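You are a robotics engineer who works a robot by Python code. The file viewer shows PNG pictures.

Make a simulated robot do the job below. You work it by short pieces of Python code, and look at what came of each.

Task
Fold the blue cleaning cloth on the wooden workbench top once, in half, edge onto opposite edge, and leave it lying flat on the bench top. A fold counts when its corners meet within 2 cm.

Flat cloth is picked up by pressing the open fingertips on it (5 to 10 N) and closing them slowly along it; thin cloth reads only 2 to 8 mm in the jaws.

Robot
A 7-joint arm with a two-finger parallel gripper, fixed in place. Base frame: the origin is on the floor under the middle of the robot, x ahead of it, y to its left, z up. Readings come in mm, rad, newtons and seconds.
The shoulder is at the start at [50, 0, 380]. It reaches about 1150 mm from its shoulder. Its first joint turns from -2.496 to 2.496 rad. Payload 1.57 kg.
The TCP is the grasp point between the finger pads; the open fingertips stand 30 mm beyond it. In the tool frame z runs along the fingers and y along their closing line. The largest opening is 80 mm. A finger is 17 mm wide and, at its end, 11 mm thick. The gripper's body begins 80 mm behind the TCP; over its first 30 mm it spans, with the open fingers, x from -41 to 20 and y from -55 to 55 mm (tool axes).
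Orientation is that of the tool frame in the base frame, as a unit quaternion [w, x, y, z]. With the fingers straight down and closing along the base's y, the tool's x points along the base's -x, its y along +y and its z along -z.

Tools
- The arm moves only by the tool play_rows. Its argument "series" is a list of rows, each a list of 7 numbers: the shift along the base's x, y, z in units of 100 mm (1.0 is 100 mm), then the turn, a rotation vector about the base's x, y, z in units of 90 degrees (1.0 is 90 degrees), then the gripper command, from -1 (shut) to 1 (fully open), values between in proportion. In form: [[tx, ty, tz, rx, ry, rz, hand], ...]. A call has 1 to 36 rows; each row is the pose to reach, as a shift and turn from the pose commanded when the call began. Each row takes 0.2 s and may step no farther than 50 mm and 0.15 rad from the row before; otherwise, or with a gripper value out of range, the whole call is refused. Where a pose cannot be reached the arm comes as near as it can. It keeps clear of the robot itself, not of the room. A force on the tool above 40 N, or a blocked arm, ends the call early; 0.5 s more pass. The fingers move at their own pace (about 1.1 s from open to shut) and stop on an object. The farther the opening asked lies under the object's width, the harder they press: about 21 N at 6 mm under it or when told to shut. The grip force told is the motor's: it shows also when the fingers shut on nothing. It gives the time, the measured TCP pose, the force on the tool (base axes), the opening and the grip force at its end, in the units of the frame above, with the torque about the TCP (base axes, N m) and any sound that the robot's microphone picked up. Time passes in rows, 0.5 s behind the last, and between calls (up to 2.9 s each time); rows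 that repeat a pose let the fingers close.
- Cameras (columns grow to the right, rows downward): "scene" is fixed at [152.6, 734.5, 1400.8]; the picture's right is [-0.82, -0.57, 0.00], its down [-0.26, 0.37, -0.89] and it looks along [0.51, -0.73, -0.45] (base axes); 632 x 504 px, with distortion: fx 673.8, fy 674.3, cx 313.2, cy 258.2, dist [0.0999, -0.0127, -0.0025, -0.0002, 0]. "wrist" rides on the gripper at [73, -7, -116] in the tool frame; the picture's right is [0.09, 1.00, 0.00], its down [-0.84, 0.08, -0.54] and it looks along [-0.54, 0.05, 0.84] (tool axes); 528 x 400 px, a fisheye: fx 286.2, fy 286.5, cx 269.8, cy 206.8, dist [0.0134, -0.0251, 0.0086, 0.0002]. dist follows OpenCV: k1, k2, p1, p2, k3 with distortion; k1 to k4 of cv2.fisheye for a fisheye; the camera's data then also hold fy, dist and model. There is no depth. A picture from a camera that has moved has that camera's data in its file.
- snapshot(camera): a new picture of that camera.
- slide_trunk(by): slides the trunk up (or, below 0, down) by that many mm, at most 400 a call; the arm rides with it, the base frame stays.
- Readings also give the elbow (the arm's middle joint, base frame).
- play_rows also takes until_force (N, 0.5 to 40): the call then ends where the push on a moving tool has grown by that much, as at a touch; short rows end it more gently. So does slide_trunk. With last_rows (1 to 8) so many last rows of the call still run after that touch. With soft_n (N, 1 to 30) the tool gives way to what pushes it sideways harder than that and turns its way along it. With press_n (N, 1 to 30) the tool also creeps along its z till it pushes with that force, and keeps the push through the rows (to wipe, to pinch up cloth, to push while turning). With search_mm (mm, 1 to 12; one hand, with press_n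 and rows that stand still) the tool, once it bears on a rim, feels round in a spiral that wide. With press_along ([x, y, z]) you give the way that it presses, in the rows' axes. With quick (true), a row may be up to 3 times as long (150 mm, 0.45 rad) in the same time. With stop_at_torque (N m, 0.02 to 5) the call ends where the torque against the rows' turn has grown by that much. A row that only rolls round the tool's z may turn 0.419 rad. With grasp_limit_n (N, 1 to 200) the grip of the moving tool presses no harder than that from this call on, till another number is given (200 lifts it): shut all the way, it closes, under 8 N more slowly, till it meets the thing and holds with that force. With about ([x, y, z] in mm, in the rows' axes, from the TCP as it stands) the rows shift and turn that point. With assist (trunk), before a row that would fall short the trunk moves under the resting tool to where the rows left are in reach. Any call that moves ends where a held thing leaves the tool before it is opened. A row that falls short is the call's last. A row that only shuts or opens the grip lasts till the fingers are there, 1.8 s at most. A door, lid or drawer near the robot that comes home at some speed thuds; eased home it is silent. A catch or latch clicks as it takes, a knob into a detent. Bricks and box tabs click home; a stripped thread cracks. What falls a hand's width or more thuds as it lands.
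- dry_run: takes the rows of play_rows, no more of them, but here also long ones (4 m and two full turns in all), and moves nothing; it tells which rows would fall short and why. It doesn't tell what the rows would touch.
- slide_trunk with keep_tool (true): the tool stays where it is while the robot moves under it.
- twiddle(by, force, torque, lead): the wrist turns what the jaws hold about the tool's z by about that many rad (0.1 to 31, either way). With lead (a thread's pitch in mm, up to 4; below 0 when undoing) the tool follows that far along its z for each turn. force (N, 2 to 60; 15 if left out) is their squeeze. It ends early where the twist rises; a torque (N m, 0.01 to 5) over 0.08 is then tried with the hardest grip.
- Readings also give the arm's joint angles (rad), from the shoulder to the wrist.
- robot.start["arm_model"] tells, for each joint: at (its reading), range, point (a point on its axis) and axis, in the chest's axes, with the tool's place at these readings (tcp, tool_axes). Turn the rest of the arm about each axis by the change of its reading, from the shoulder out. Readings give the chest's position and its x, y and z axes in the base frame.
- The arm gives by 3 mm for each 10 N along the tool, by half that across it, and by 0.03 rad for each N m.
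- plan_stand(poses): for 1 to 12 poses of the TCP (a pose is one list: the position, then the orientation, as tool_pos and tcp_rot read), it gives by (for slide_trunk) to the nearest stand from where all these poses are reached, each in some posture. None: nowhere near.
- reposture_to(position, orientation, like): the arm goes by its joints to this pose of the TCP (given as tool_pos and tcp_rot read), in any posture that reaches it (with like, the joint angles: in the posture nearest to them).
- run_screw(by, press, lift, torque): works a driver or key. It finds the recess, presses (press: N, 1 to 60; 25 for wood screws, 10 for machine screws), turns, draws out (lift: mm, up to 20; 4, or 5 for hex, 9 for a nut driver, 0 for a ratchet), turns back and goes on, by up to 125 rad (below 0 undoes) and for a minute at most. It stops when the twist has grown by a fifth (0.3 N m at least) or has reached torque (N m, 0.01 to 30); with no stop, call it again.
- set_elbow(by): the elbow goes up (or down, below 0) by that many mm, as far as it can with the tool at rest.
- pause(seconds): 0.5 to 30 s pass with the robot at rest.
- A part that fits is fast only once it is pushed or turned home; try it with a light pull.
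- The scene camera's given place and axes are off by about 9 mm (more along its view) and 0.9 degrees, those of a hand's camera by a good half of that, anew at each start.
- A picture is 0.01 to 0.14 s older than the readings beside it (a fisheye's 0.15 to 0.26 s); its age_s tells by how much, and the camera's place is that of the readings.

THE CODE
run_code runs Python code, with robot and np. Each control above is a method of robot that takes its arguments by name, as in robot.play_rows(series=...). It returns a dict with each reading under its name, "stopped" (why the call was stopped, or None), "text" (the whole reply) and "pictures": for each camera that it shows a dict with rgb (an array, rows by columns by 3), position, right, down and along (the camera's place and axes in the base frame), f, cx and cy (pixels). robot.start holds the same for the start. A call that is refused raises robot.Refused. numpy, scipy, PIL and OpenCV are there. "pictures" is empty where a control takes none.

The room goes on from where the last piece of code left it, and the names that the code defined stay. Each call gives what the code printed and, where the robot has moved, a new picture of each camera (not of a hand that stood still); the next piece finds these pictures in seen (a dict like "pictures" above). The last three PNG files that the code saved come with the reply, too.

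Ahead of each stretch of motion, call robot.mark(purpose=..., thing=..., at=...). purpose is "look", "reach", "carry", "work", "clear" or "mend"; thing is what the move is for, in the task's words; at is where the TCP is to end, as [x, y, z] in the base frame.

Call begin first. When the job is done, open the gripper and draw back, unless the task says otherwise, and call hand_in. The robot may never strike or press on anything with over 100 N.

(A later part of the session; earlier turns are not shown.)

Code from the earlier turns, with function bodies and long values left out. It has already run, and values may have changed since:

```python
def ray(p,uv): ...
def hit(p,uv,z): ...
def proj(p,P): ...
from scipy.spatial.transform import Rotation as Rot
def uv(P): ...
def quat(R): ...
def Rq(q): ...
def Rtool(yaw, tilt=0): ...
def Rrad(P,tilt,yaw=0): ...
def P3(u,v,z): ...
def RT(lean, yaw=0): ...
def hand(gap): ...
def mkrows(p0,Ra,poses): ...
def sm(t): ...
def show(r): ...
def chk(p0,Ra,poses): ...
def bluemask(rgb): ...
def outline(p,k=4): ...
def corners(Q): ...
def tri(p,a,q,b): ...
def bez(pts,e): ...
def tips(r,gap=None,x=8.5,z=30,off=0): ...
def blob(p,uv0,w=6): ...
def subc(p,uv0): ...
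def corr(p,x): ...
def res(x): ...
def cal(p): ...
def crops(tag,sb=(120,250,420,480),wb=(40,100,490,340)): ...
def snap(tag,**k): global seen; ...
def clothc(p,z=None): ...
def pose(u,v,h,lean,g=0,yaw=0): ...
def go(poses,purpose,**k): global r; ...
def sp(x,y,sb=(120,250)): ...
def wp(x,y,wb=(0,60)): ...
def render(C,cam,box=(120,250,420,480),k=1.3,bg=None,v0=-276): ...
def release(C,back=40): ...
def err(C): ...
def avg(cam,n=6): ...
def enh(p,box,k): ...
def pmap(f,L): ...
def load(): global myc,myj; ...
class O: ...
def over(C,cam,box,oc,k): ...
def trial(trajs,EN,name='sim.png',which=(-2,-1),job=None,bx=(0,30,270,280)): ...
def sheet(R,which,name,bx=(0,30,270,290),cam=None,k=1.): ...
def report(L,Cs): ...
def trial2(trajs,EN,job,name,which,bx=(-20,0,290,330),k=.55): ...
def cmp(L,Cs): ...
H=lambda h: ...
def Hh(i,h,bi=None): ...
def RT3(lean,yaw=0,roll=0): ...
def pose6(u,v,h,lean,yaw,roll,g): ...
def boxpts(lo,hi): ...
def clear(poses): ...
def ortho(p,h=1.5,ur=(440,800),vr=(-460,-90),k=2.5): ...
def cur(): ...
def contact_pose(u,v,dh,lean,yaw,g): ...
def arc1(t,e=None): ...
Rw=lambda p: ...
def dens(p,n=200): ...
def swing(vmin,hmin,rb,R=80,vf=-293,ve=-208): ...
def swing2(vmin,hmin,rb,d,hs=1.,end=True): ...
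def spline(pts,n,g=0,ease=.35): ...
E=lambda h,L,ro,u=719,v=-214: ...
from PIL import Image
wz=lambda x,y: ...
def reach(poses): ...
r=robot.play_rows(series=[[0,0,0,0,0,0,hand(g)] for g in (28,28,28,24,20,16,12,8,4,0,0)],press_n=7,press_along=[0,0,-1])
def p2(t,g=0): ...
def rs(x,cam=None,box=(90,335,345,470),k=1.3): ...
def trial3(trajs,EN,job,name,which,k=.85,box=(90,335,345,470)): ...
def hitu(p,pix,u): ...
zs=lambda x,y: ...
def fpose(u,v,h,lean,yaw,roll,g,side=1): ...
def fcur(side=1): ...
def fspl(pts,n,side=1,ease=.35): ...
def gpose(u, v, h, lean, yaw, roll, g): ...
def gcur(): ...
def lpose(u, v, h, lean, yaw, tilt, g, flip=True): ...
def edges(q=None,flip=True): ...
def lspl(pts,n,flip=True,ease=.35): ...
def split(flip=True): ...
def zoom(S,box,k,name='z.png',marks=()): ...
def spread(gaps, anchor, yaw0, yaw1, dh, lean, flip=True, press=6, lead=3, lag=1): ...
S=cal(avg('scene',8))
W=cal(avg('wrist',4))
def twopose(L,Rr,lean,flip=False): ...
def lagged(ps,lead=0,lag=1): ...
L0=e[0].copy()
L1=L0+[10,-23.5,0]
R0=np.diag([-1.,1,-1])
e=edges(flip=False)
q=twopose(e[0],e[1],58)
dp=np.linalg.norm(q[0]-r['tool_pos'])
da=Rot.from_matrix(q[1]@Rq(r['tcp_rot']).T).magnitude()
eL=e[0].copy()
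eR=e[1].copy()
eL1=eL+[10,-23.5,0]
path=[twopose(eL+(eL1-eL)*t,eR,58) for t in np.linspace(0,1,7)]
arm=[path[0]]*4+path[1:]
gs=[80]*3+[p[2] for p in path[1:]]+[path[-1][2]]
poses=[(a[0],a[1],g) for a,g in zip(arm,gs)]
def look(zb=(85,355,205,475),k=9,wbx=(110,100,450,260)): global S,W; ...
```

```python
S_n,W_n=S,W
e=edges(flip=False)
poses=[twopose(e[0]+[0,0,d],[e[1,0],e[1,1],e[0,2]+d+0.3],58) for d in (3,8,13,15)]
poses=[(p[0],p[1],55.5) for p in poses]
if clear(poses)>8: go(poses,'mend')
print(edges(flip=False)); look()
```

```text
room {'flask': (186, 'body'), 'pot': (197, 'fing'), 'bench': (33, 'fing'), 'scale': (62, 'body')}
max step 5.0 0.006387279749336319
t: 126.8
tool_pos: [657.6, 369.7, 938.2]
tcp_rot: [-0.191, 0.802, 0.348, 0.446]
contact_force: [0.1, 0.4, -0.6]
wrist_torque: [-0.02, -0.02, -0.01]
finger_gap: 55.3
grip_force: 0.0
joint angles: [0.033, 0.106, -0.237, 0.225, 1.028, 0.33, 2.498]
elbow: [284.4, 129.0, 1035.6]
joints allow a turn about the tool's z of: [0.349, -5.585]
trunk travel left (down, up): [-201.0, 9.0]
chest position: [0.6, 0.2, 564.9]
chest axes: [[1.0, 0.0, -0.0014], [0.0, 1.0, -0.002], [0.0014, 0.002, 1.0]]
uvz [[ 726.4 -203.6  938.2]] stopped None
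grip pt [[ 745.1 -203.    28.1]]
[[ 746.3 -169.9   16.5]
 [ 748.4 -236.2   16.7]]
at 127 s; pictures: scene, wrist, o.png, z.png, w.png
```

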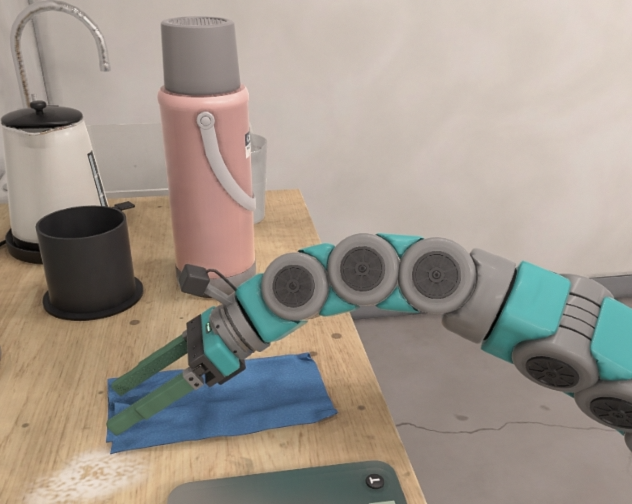

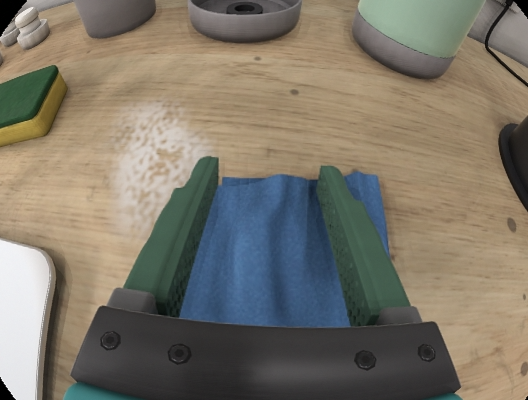

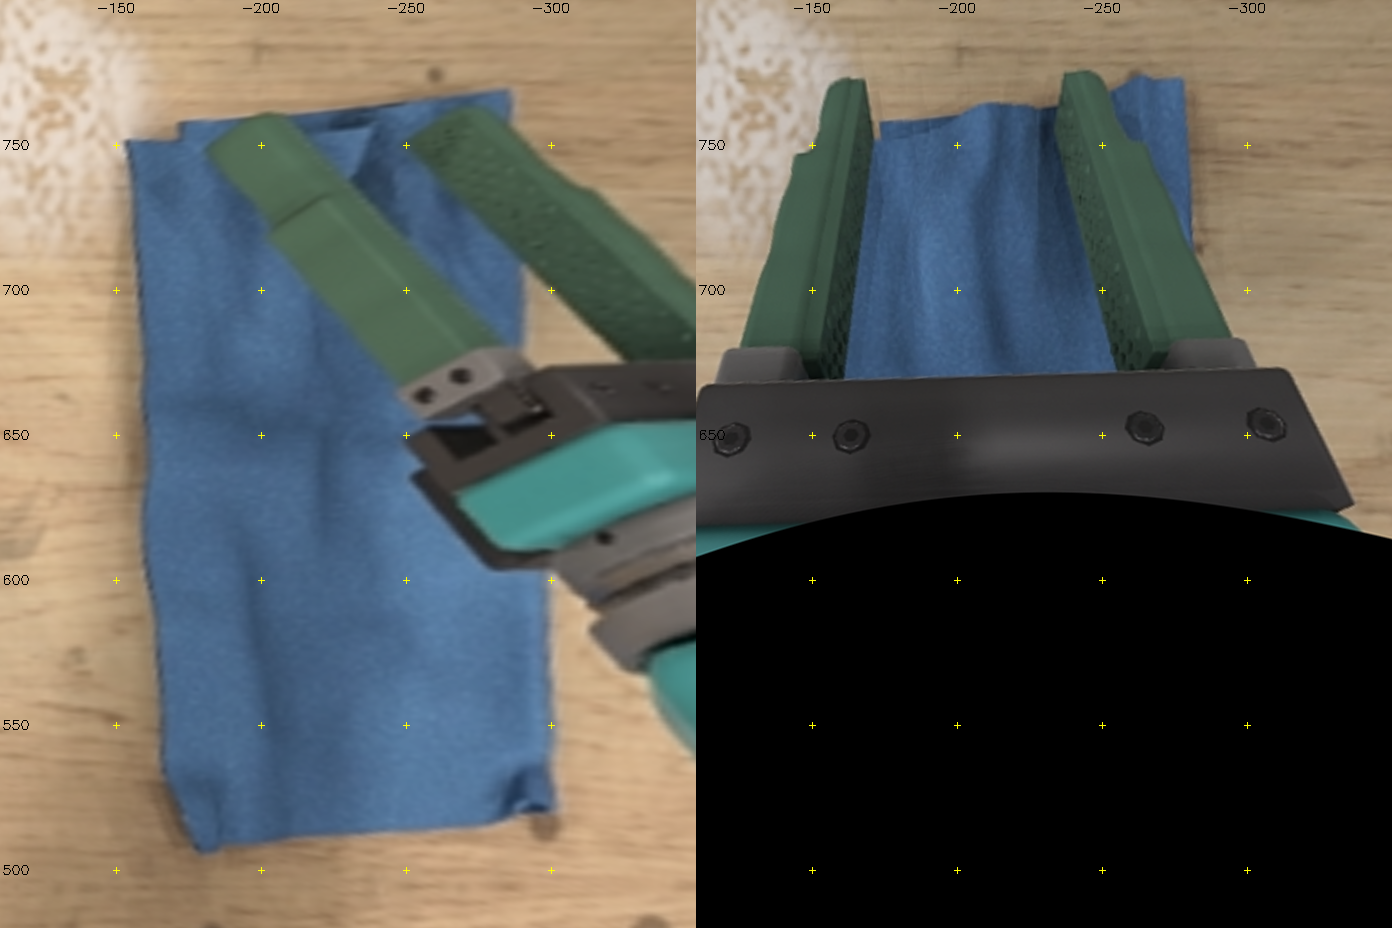

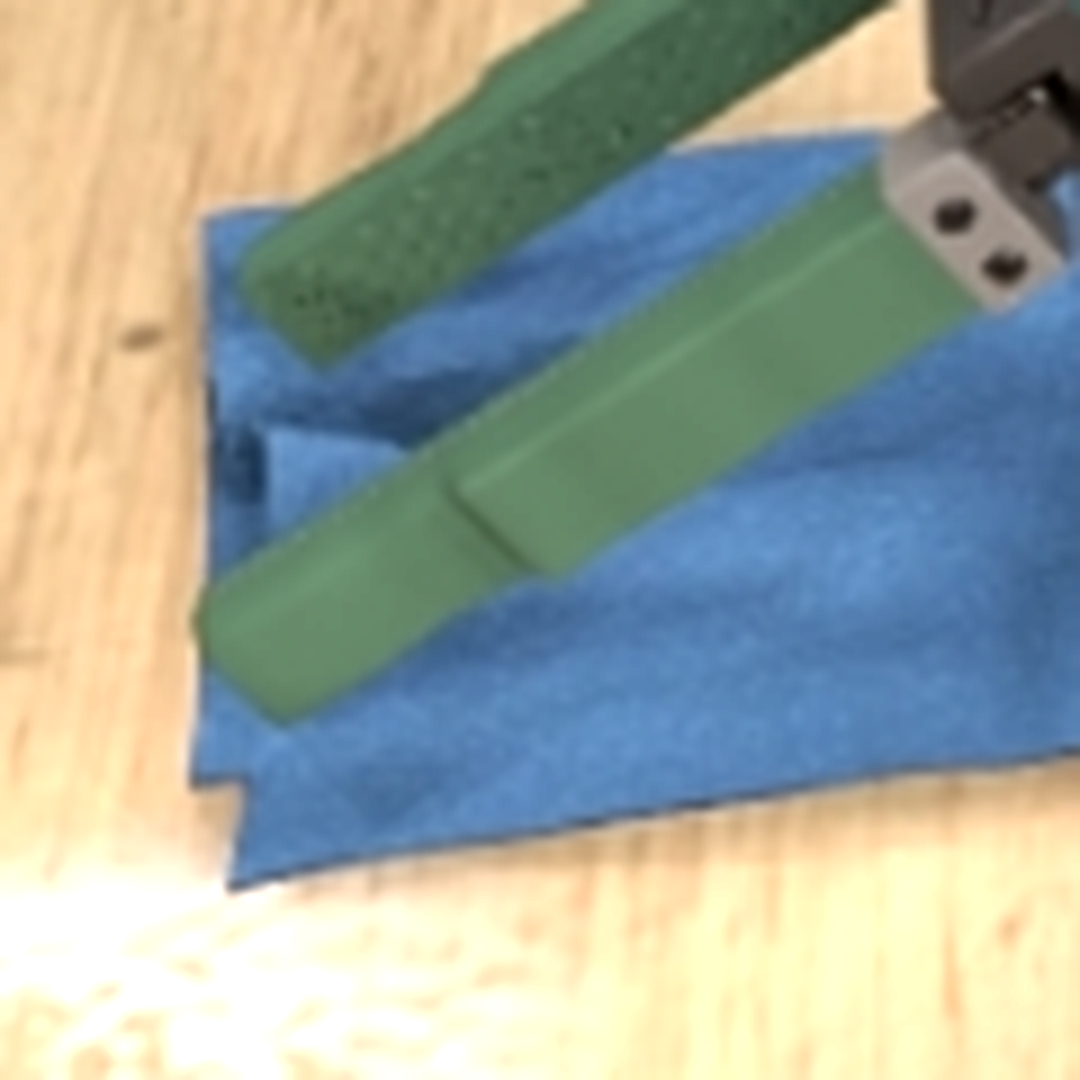

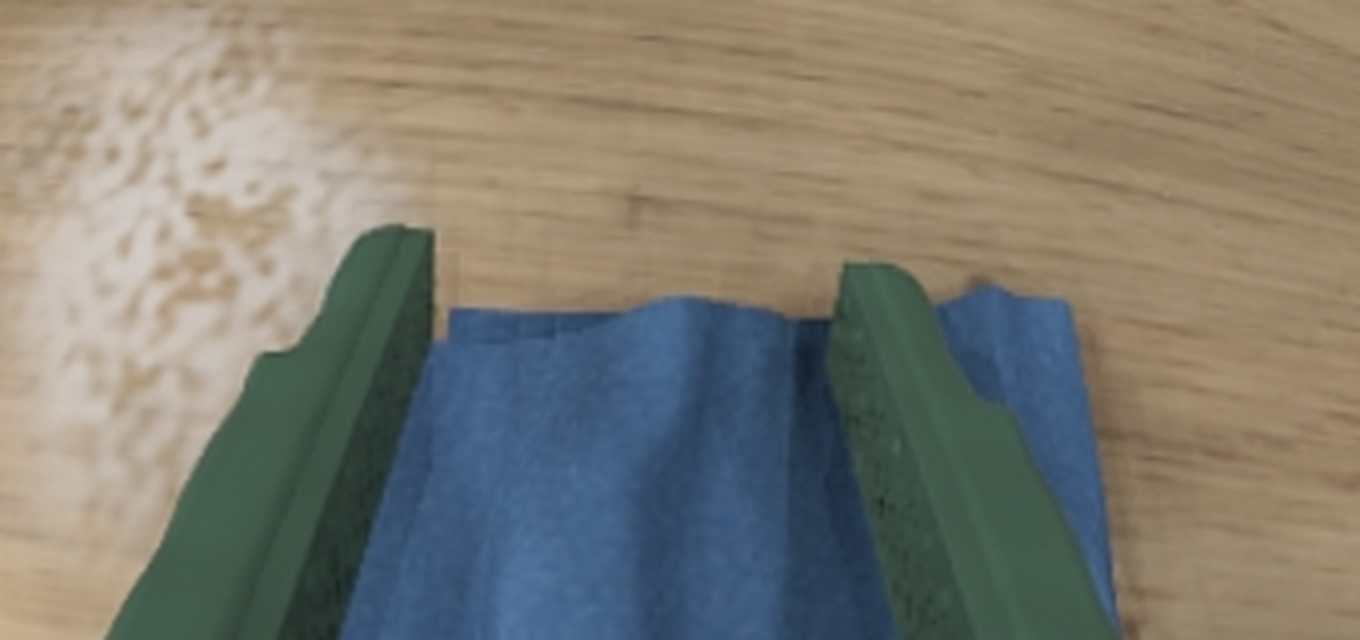

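```python
S_o,W_o=S,W
e=edges(flip=False); eR=np.array([750.,-236,0])
Ls=[(746,-175,13),(746,-180,10.5),(746,-185.5,9.5),(746.5,-190.5,9),(747.3,-195.5,9),(748.2,-200.5,9),(749.2,-205.5,9),(750,-210.5,9)]
path=[twopose(e[0],e[1],58)]+[twopose(q,[e[1,0]+(750-e[1,0])*(i+1)/8,-236,q[2]+0.5],58) for i,q in enumerate(Ls)]
first=twopose(e[0]-[0,0,3],e[1]-[0,0,3],58)
arm=[first]+path[1:]; gs=[p[2] for p in path[1:]]+[path[-1][2]]
poses=[(a[0],a[1],g) for a,g in zip(arm,gs)]; print(np.round(gs,1))
if clear(poses)>8: go(poses,'mend')
print(edges(flip=False)); look()
```

```text
[50.1 45.1 39.6 34.6 29.6 24.5 19.5 14.5 14.5]
room {'flask': (171, 'body'), 'pot': (189, 'body'), 'bench': (35, 'fing'), 'scale': (63, 'body')}
max step 3.6354750402973 0.019915857226622483
t: 129.7
tool_pos: [671.8, 357.8, 929.2]
tcp_rot: [-0.178, 0.806, 0.341, 0.449]
contact_force: [0.2, -0.3, 0.8]
wrist_torque: [-0.02, -0.03, -0.03]
finger_gap: 12.6
grip_force: 0.0
joint angles: [0.049, 0.113, -0.241, 0.222, 1.004, 0.323, 2.505]
elbow: [294.2, 128.1, 1031.6]
joints allow a turn about the tool's z of: [0.349, -5.585]
trunk travel left (down, up): [-201.0, 9.0]
chest position: [0.7, 0.2, 564.9]
chest axes: [[1.0, 0.0, -0.0015], [0.0, 1.0, -0.002], [0.0015, 0.002, 1.0]]
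uvz [[ 728.  -222.   929.2]] stopped None
grip pt [[ 746.7 -222.2   19. ]]
[[ 748.8 -210.6    7.3]
 [ 748.9 -234.2    7.7]]
at 130 s; pictures: scene, wrist, o.png, z.png, w.png
```

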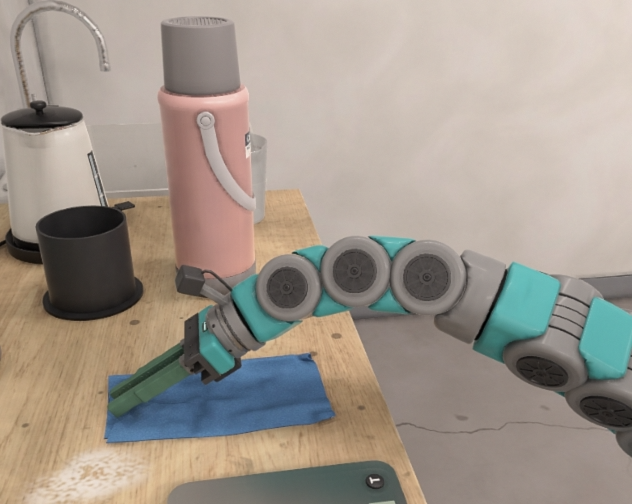

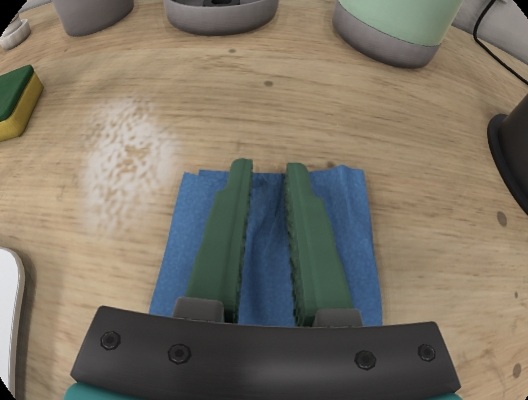

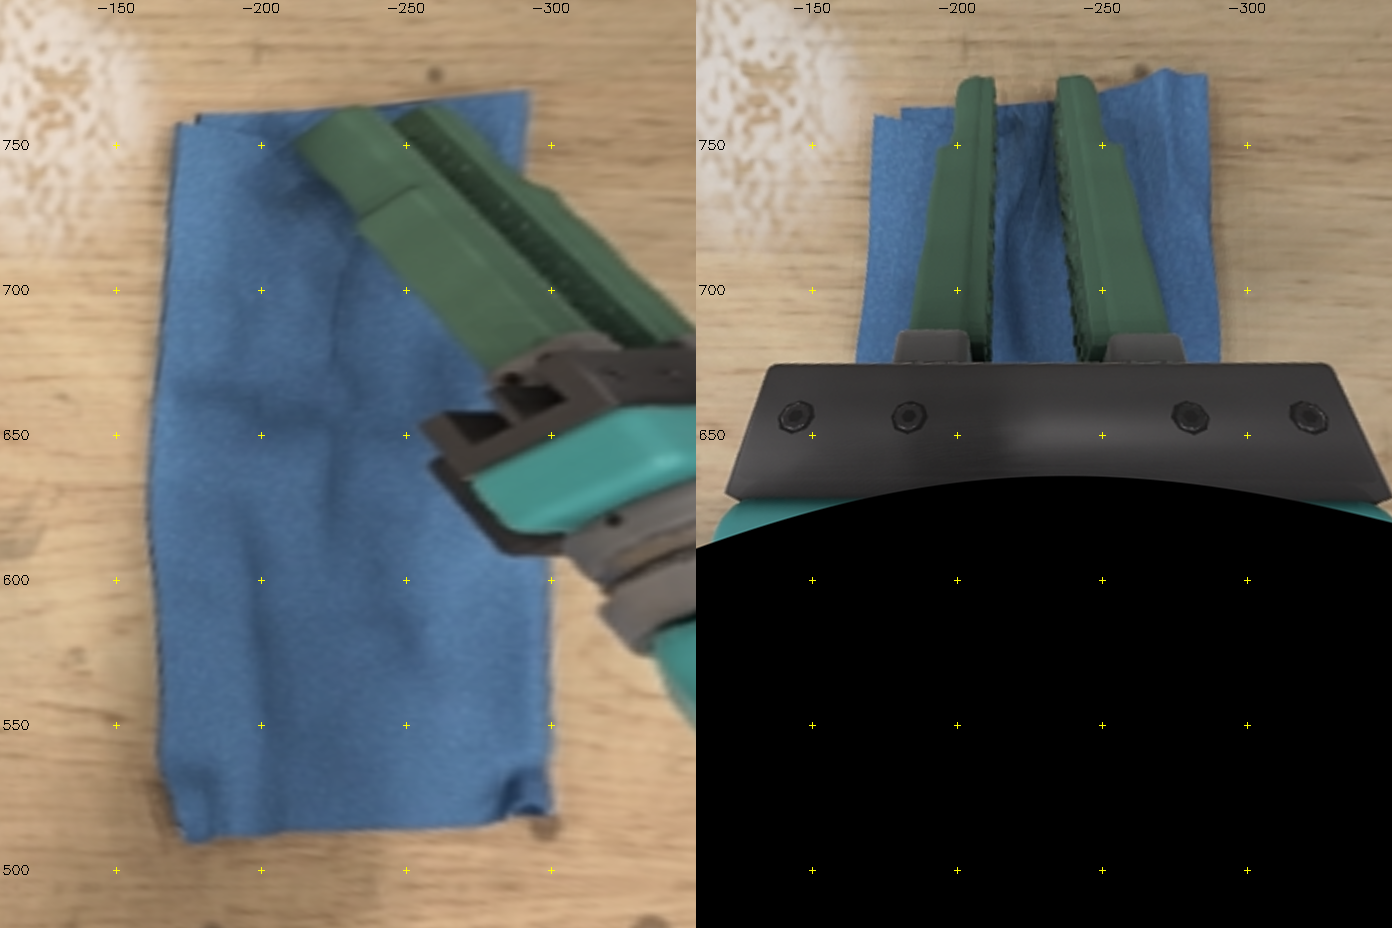

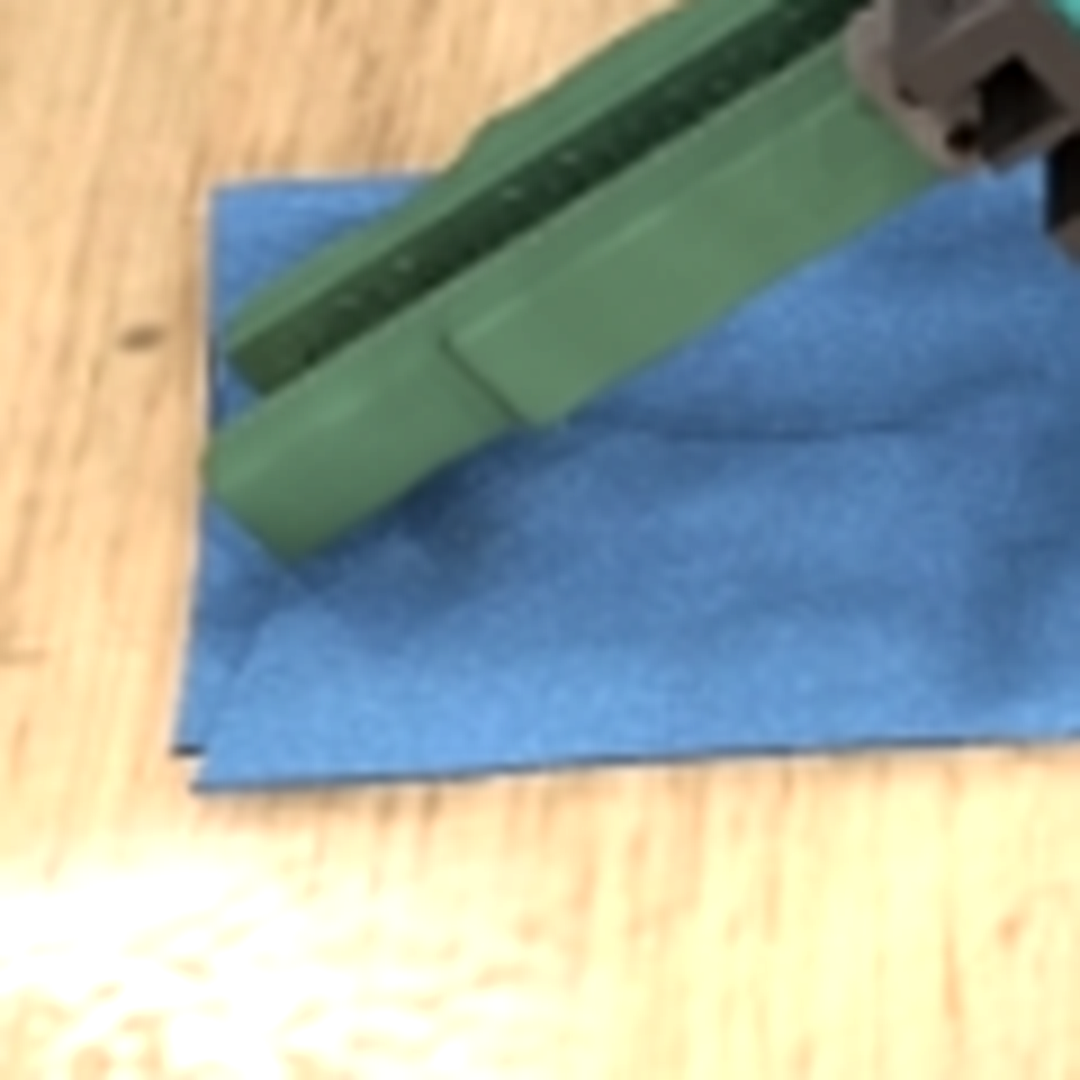

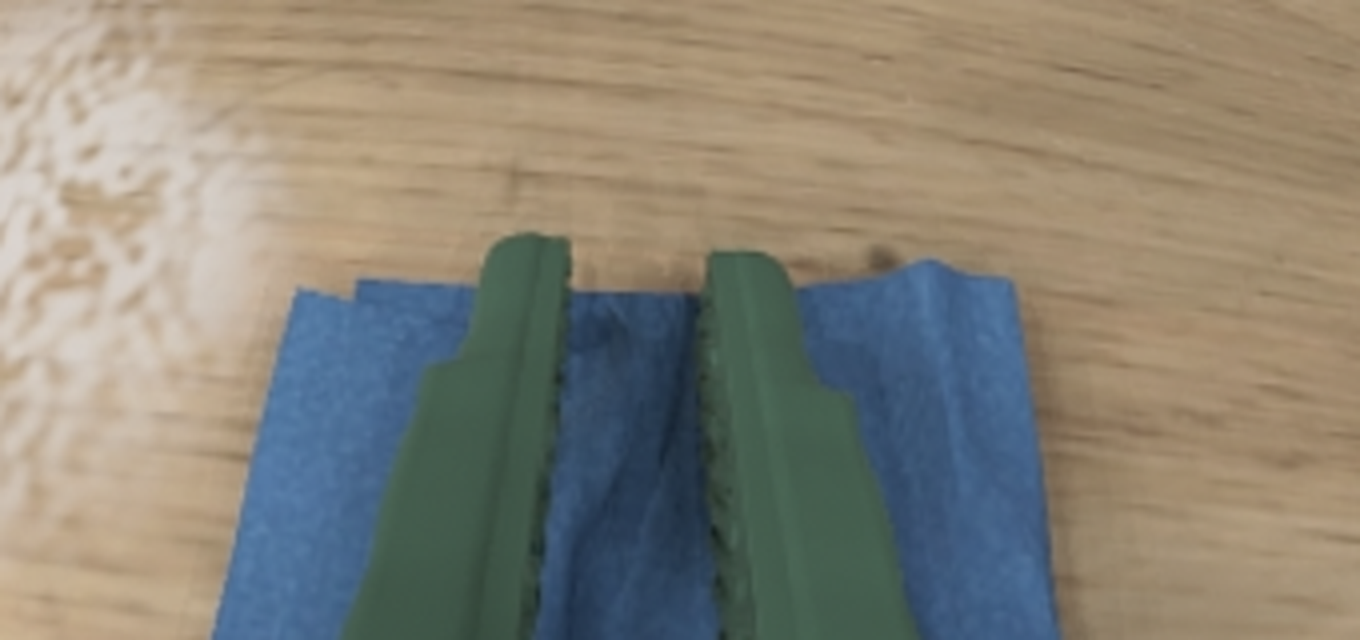

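```python
S=cal(avg('scene',24)); W=cal(avg('wrist',24)); S_p,W_p=S,W
Image.fromarray(enh(W,(145,150,390,330),5)).save('e1.png')
Image.fromarray(enh(S,(95,345,345,450),5)).save('e2.png')
```

```text
at 130 s; pictures: e1.png, e2.png
```

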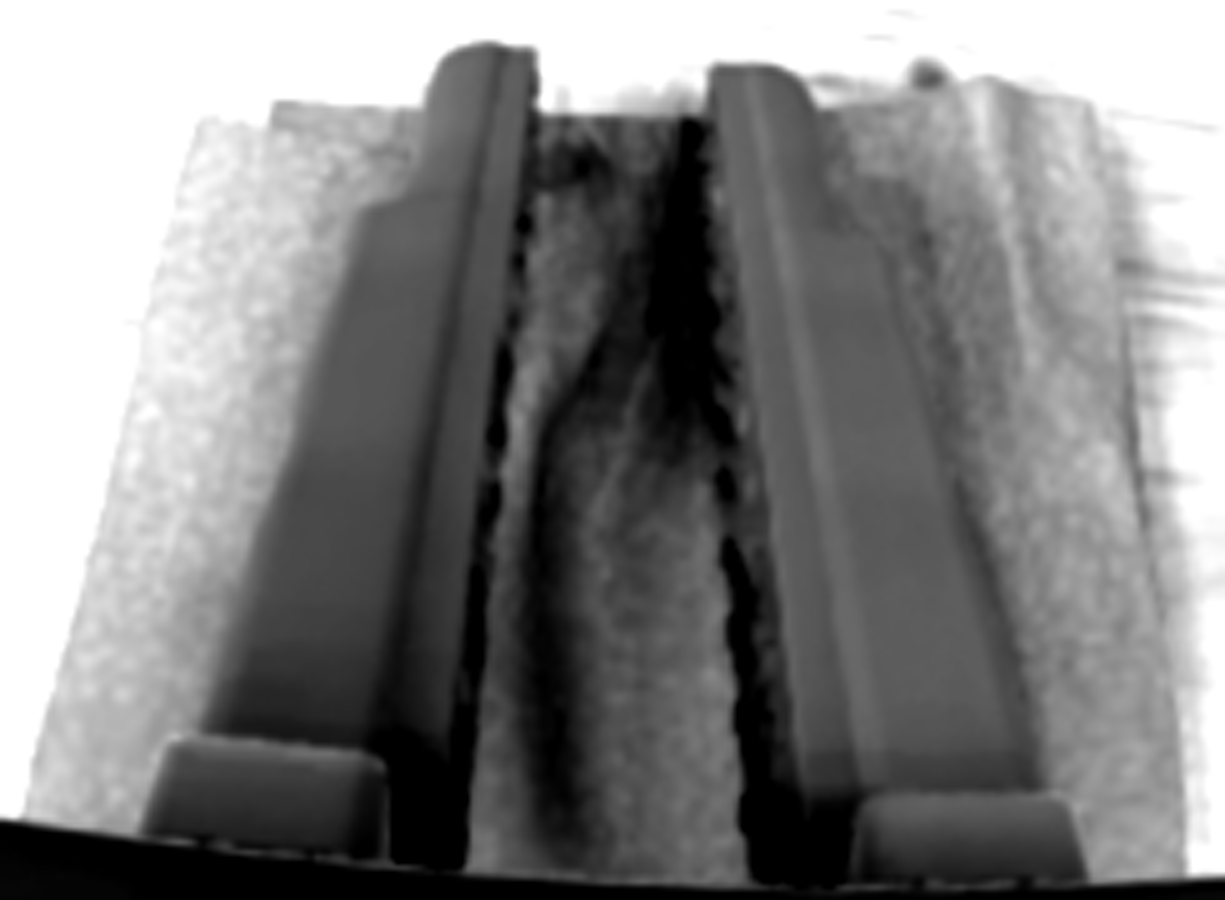

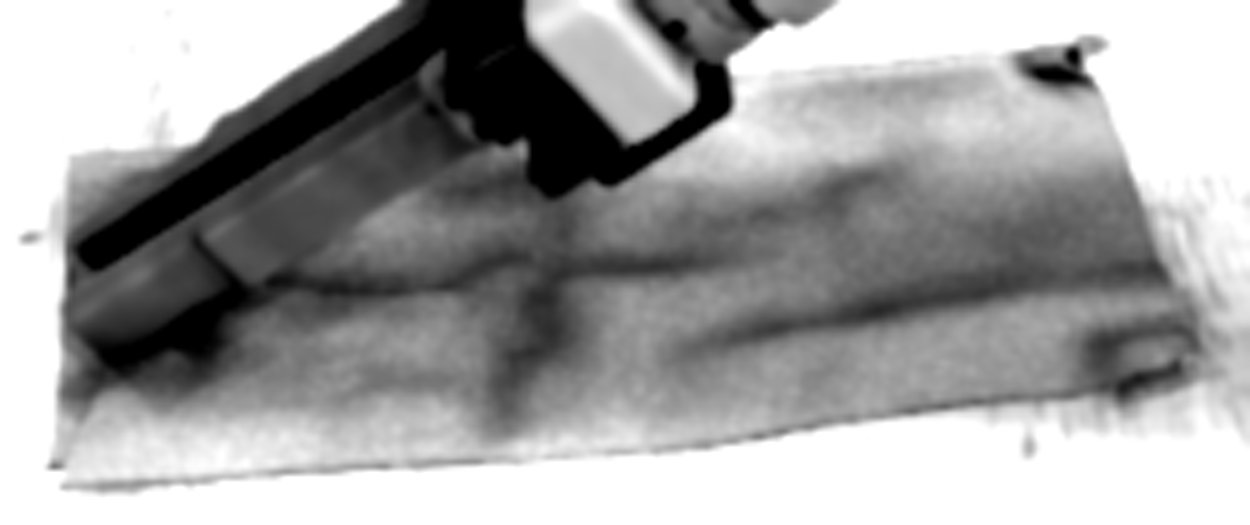

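```python
e=edges(flip=False)
Ls=[(748.8,-210.6,12),(748.8,-209,17),(748.5,-203,20),(748,-196,19),(748,-190,16),(748,-188,13)]
Rs=[(749,-234.2),(749,-234.5),(749.5,-236),(750,-238),(750.5,-240),(751,-241)]
path=[twopose(q,[*p,q[2]+.4],58) for q,p in zip(Ls,Rs)]
gs=[13,19,28,36,42,42]
poses=[(a[0],a[1],g) for a,g in zip(path,gs)]; print([round(p[2],1) for p in path])
if clear(poses)>8: go(poses,'mend')
print(edges(flip=False)); look()
```

```text
[np.float64(12.6), np.float64(14.5), np.float64(22.0), np.float64(31.0), np.float64(39.1), np.float64(42.1)]
room {'flask': (170, 'body'), 'pot': (189, 'body'), 'bench': (38, 'fing'), 'scale': (75, 'body')}
max step 5.040245962395888 0.022733200749038344
t: 131.4
tool_pos: [668.7, 362.1, 935.8]
tcp_rot: [-0.196, 0.799, 0.358, 0.442]
contact_force: [-0.1, 0.4, -0.1]
wrist_torque: [0.03, -0.02, -0.01]
finger_gap: 42.3
grip_force: 0.0
joint angles: [0.04, 0.12, -0.222, 0.215, 1.014, 0.337, 2.47]
elbow: [298.1, 119.9, 1031.5]
joints allow a turn about the tool's z of: [0.524, -5.411]
trunk travel left (down, up): [-201.0, 9.0]
chest position: [0.7, 0.2, 564.9]
chest axes: [[1.0, 0.0, -0.0016], [0.0, 1.0, -0.002], [0.0016, 0.002, 1.0]]
uvz [[ 728.9 -216.8  935.8]] stopped None
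grip pt [[ 747.5 -215.8   25.6]]
[[ 748.2 -189.1   14. ]
 [ 751.2 -242.3   14.2]]
at 131 s; pictures: scene, wrist, o.png, z.png, w.png
```

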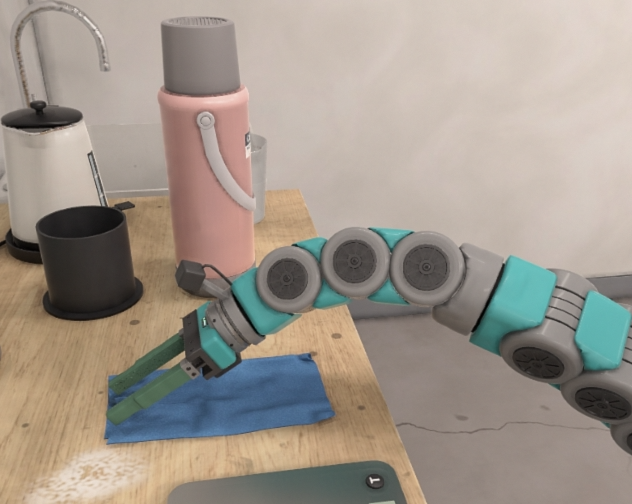

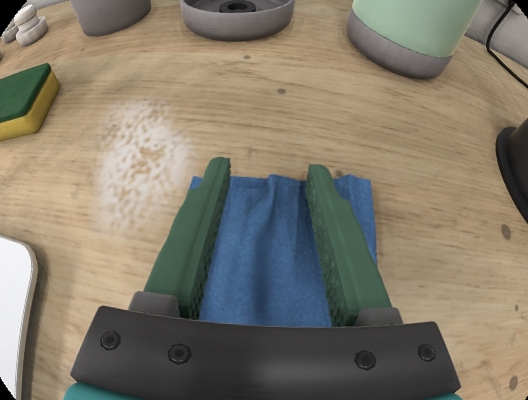

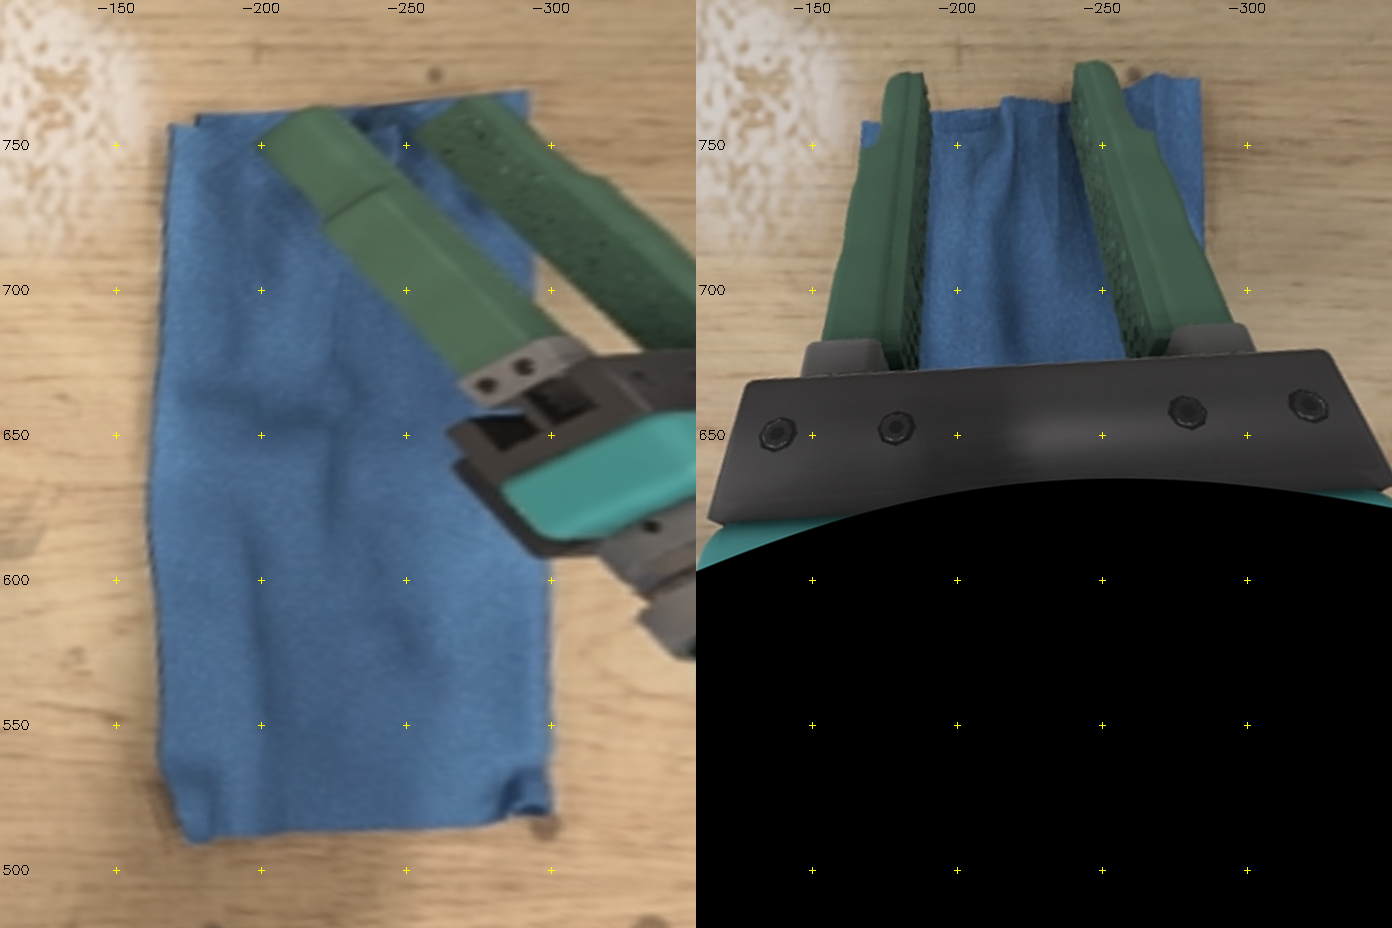

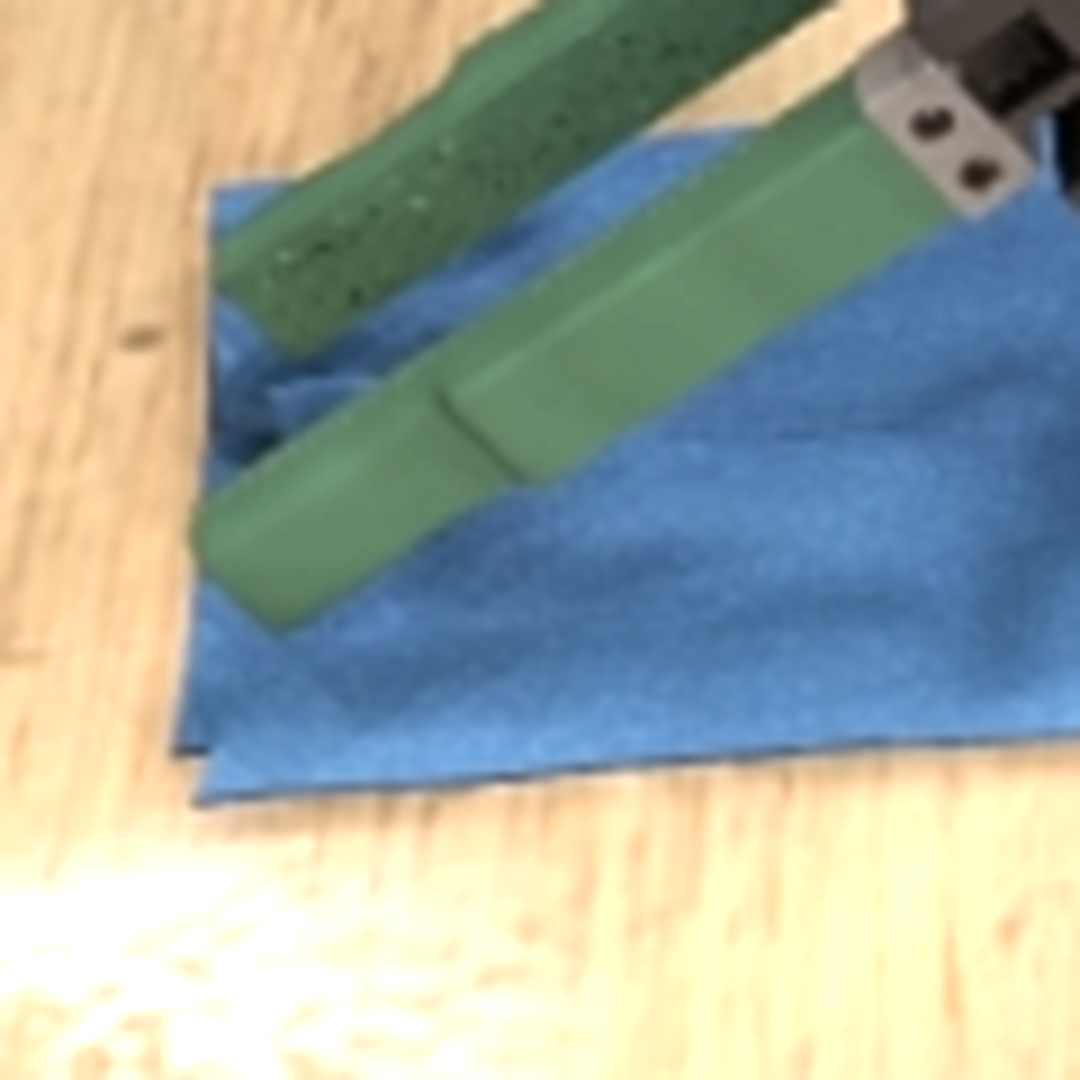

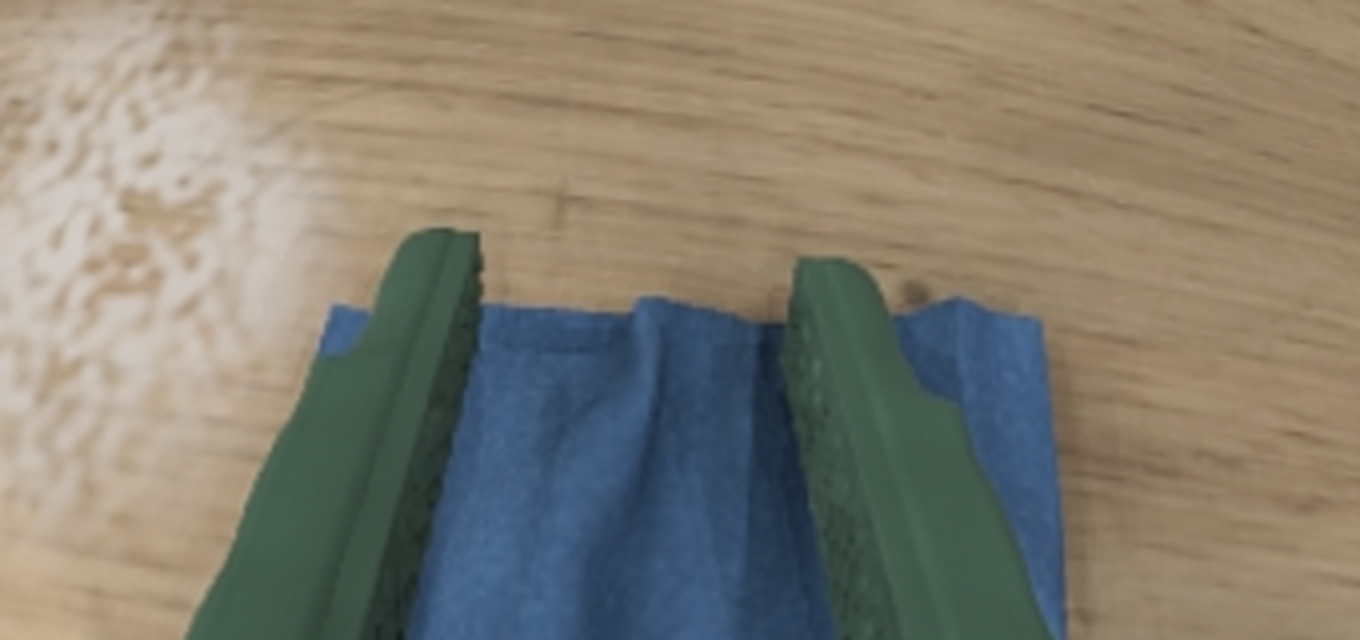

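```python
e=edges(flip=False)
poses=[twopose((746.5,-189,h),(749,-242.5,h+.1),58) for h in (11,8.5,6.5,5,3.5,2,.5)]
poses=[(p[0],p[1],42.5) for p in poses]
if clear(poses)>8: go(poses,'mend',until_force=3)
e=edges(flip=False); print(e); split(False)
eL=e[0].copy(); eR=e[1].copy(); eR[2]=eL[2]+0.1
path=[twopose(eL,eR+np.array([2,-28,0])*t,58) for t in np.linspace(0,1,8)]
arm=[path[0]]*4+path[1:]; gs=[42.5]*3+[p[2] for p in path[1:]]+[path[-1][2]]
poses=[(a[0],a[1],g) for a,g in zip(arm,gs)]; print(np.round(gs,1))
if r['stopped'] and e[0,2]<7 and clear(poses)>8: go(poses,'mend',press_n=6,press_along=[0,0,-1])
print(edges(flip=False)); split(False); look()
```

```text
room {'flask': (171, 'body'), 'pot': (189, 'fing'), 'bench': (27, 'fing'), 'scale': (76, 'body')}
max step 3.756149234717886 0.00924818176497082
t: 133.2
tool_pos: [666.0, 362.2, 925.6]
tcp_rot: [-0.195, 0.798, 0.354, 0.447]
contact_force: [-0.2, 0.7, 1.9]
wrist_torque: [0.06, -0.01, 0.0]
finger_gap: 42.3
grip_force: 0.0
joint angles: [0.012, 0.113, -0.22, 0.236, 1.035, 0.321, 2.424]
elbow: [290.9, 121.8, 1032.0]
joints allow a turn about the tool's z of: [0.524, -5.585]
trunk travel left (down, up): [-201.0, 9.0]
chest position: [0.6, 0.1, 564.9]
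chest axes: [[1.0, 0.0, -0.0013], [0.0, 1.0, -0.0018], [0.0013, 0.0018, 1.0]]
stopped in row 7: the force on the tool changed by as much as was asked; the commanded pose now lies on the row's line, as far along as the tool got
uvz [[ 727.  -214.8  925.6]] stopped stopped in row 7: the force on the tool changed by as much as was asked; the commanded pose now lies on the row's line, as far along as the tool got
grip pt [[ 745.8 -214.    15.6]]
[[ 746.9 -187.3    4. ]
 [ 749.4 -240.6    4.3]]
N left 1.3 right 0.6 [-0.2  0.7  1.9]
[42.5 42.5 42.5 46.3 50.3 54.3 58.3 62.3 66.4 70.4 70.4]
room {'flask': (158, 'body'), 'pot': (163, 'fing'), 'bench': (30, 'fing'), 'scale': (75, 'body')}
max step 2.044137052699168 0.007409135807687948
t: 136.0
tool_pos: [676.7, 355.0, 926.4]
tcp_rot: [-0.198, 0.799, 0.354, 0.444]
contact_force: [-1.5, 2.2, 7.0]
wrist_torque: [0.11, -0.07, 0.05]
finger_gap: 69.8
grip_force: 0.0
joint angles: [0.03, 0.124, -0.211, 0.223, 1.019, 0.33, 2.429]
elbow: [305.1, 117.4, 1028.0]
joints allow a turn about the tool's z of: [0.524, -5.411]
trunk travel left (down, up): [-201.0, 9.0]
chest position: [0.3, 0.1, 564.9]
chest axes: [[1.0, 0.0001, -0.0008], [-0.0001, 1.0, -0.0017], [0.0008, 0.0017, 1.0]]
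uvz [[ 729.5 -227.5  926.4]] stopped None
grip pt [[ 748.2 -226.5   16.3]]
[[ 748.5 -186.     4.9]
 [ 752.5 -266.7    4.8]]
N left 3.0 right 4.0 [-1.5  2.2  7. ]
at 136 s; pictures: scene, wrist, o.png, z.png, w.png
```

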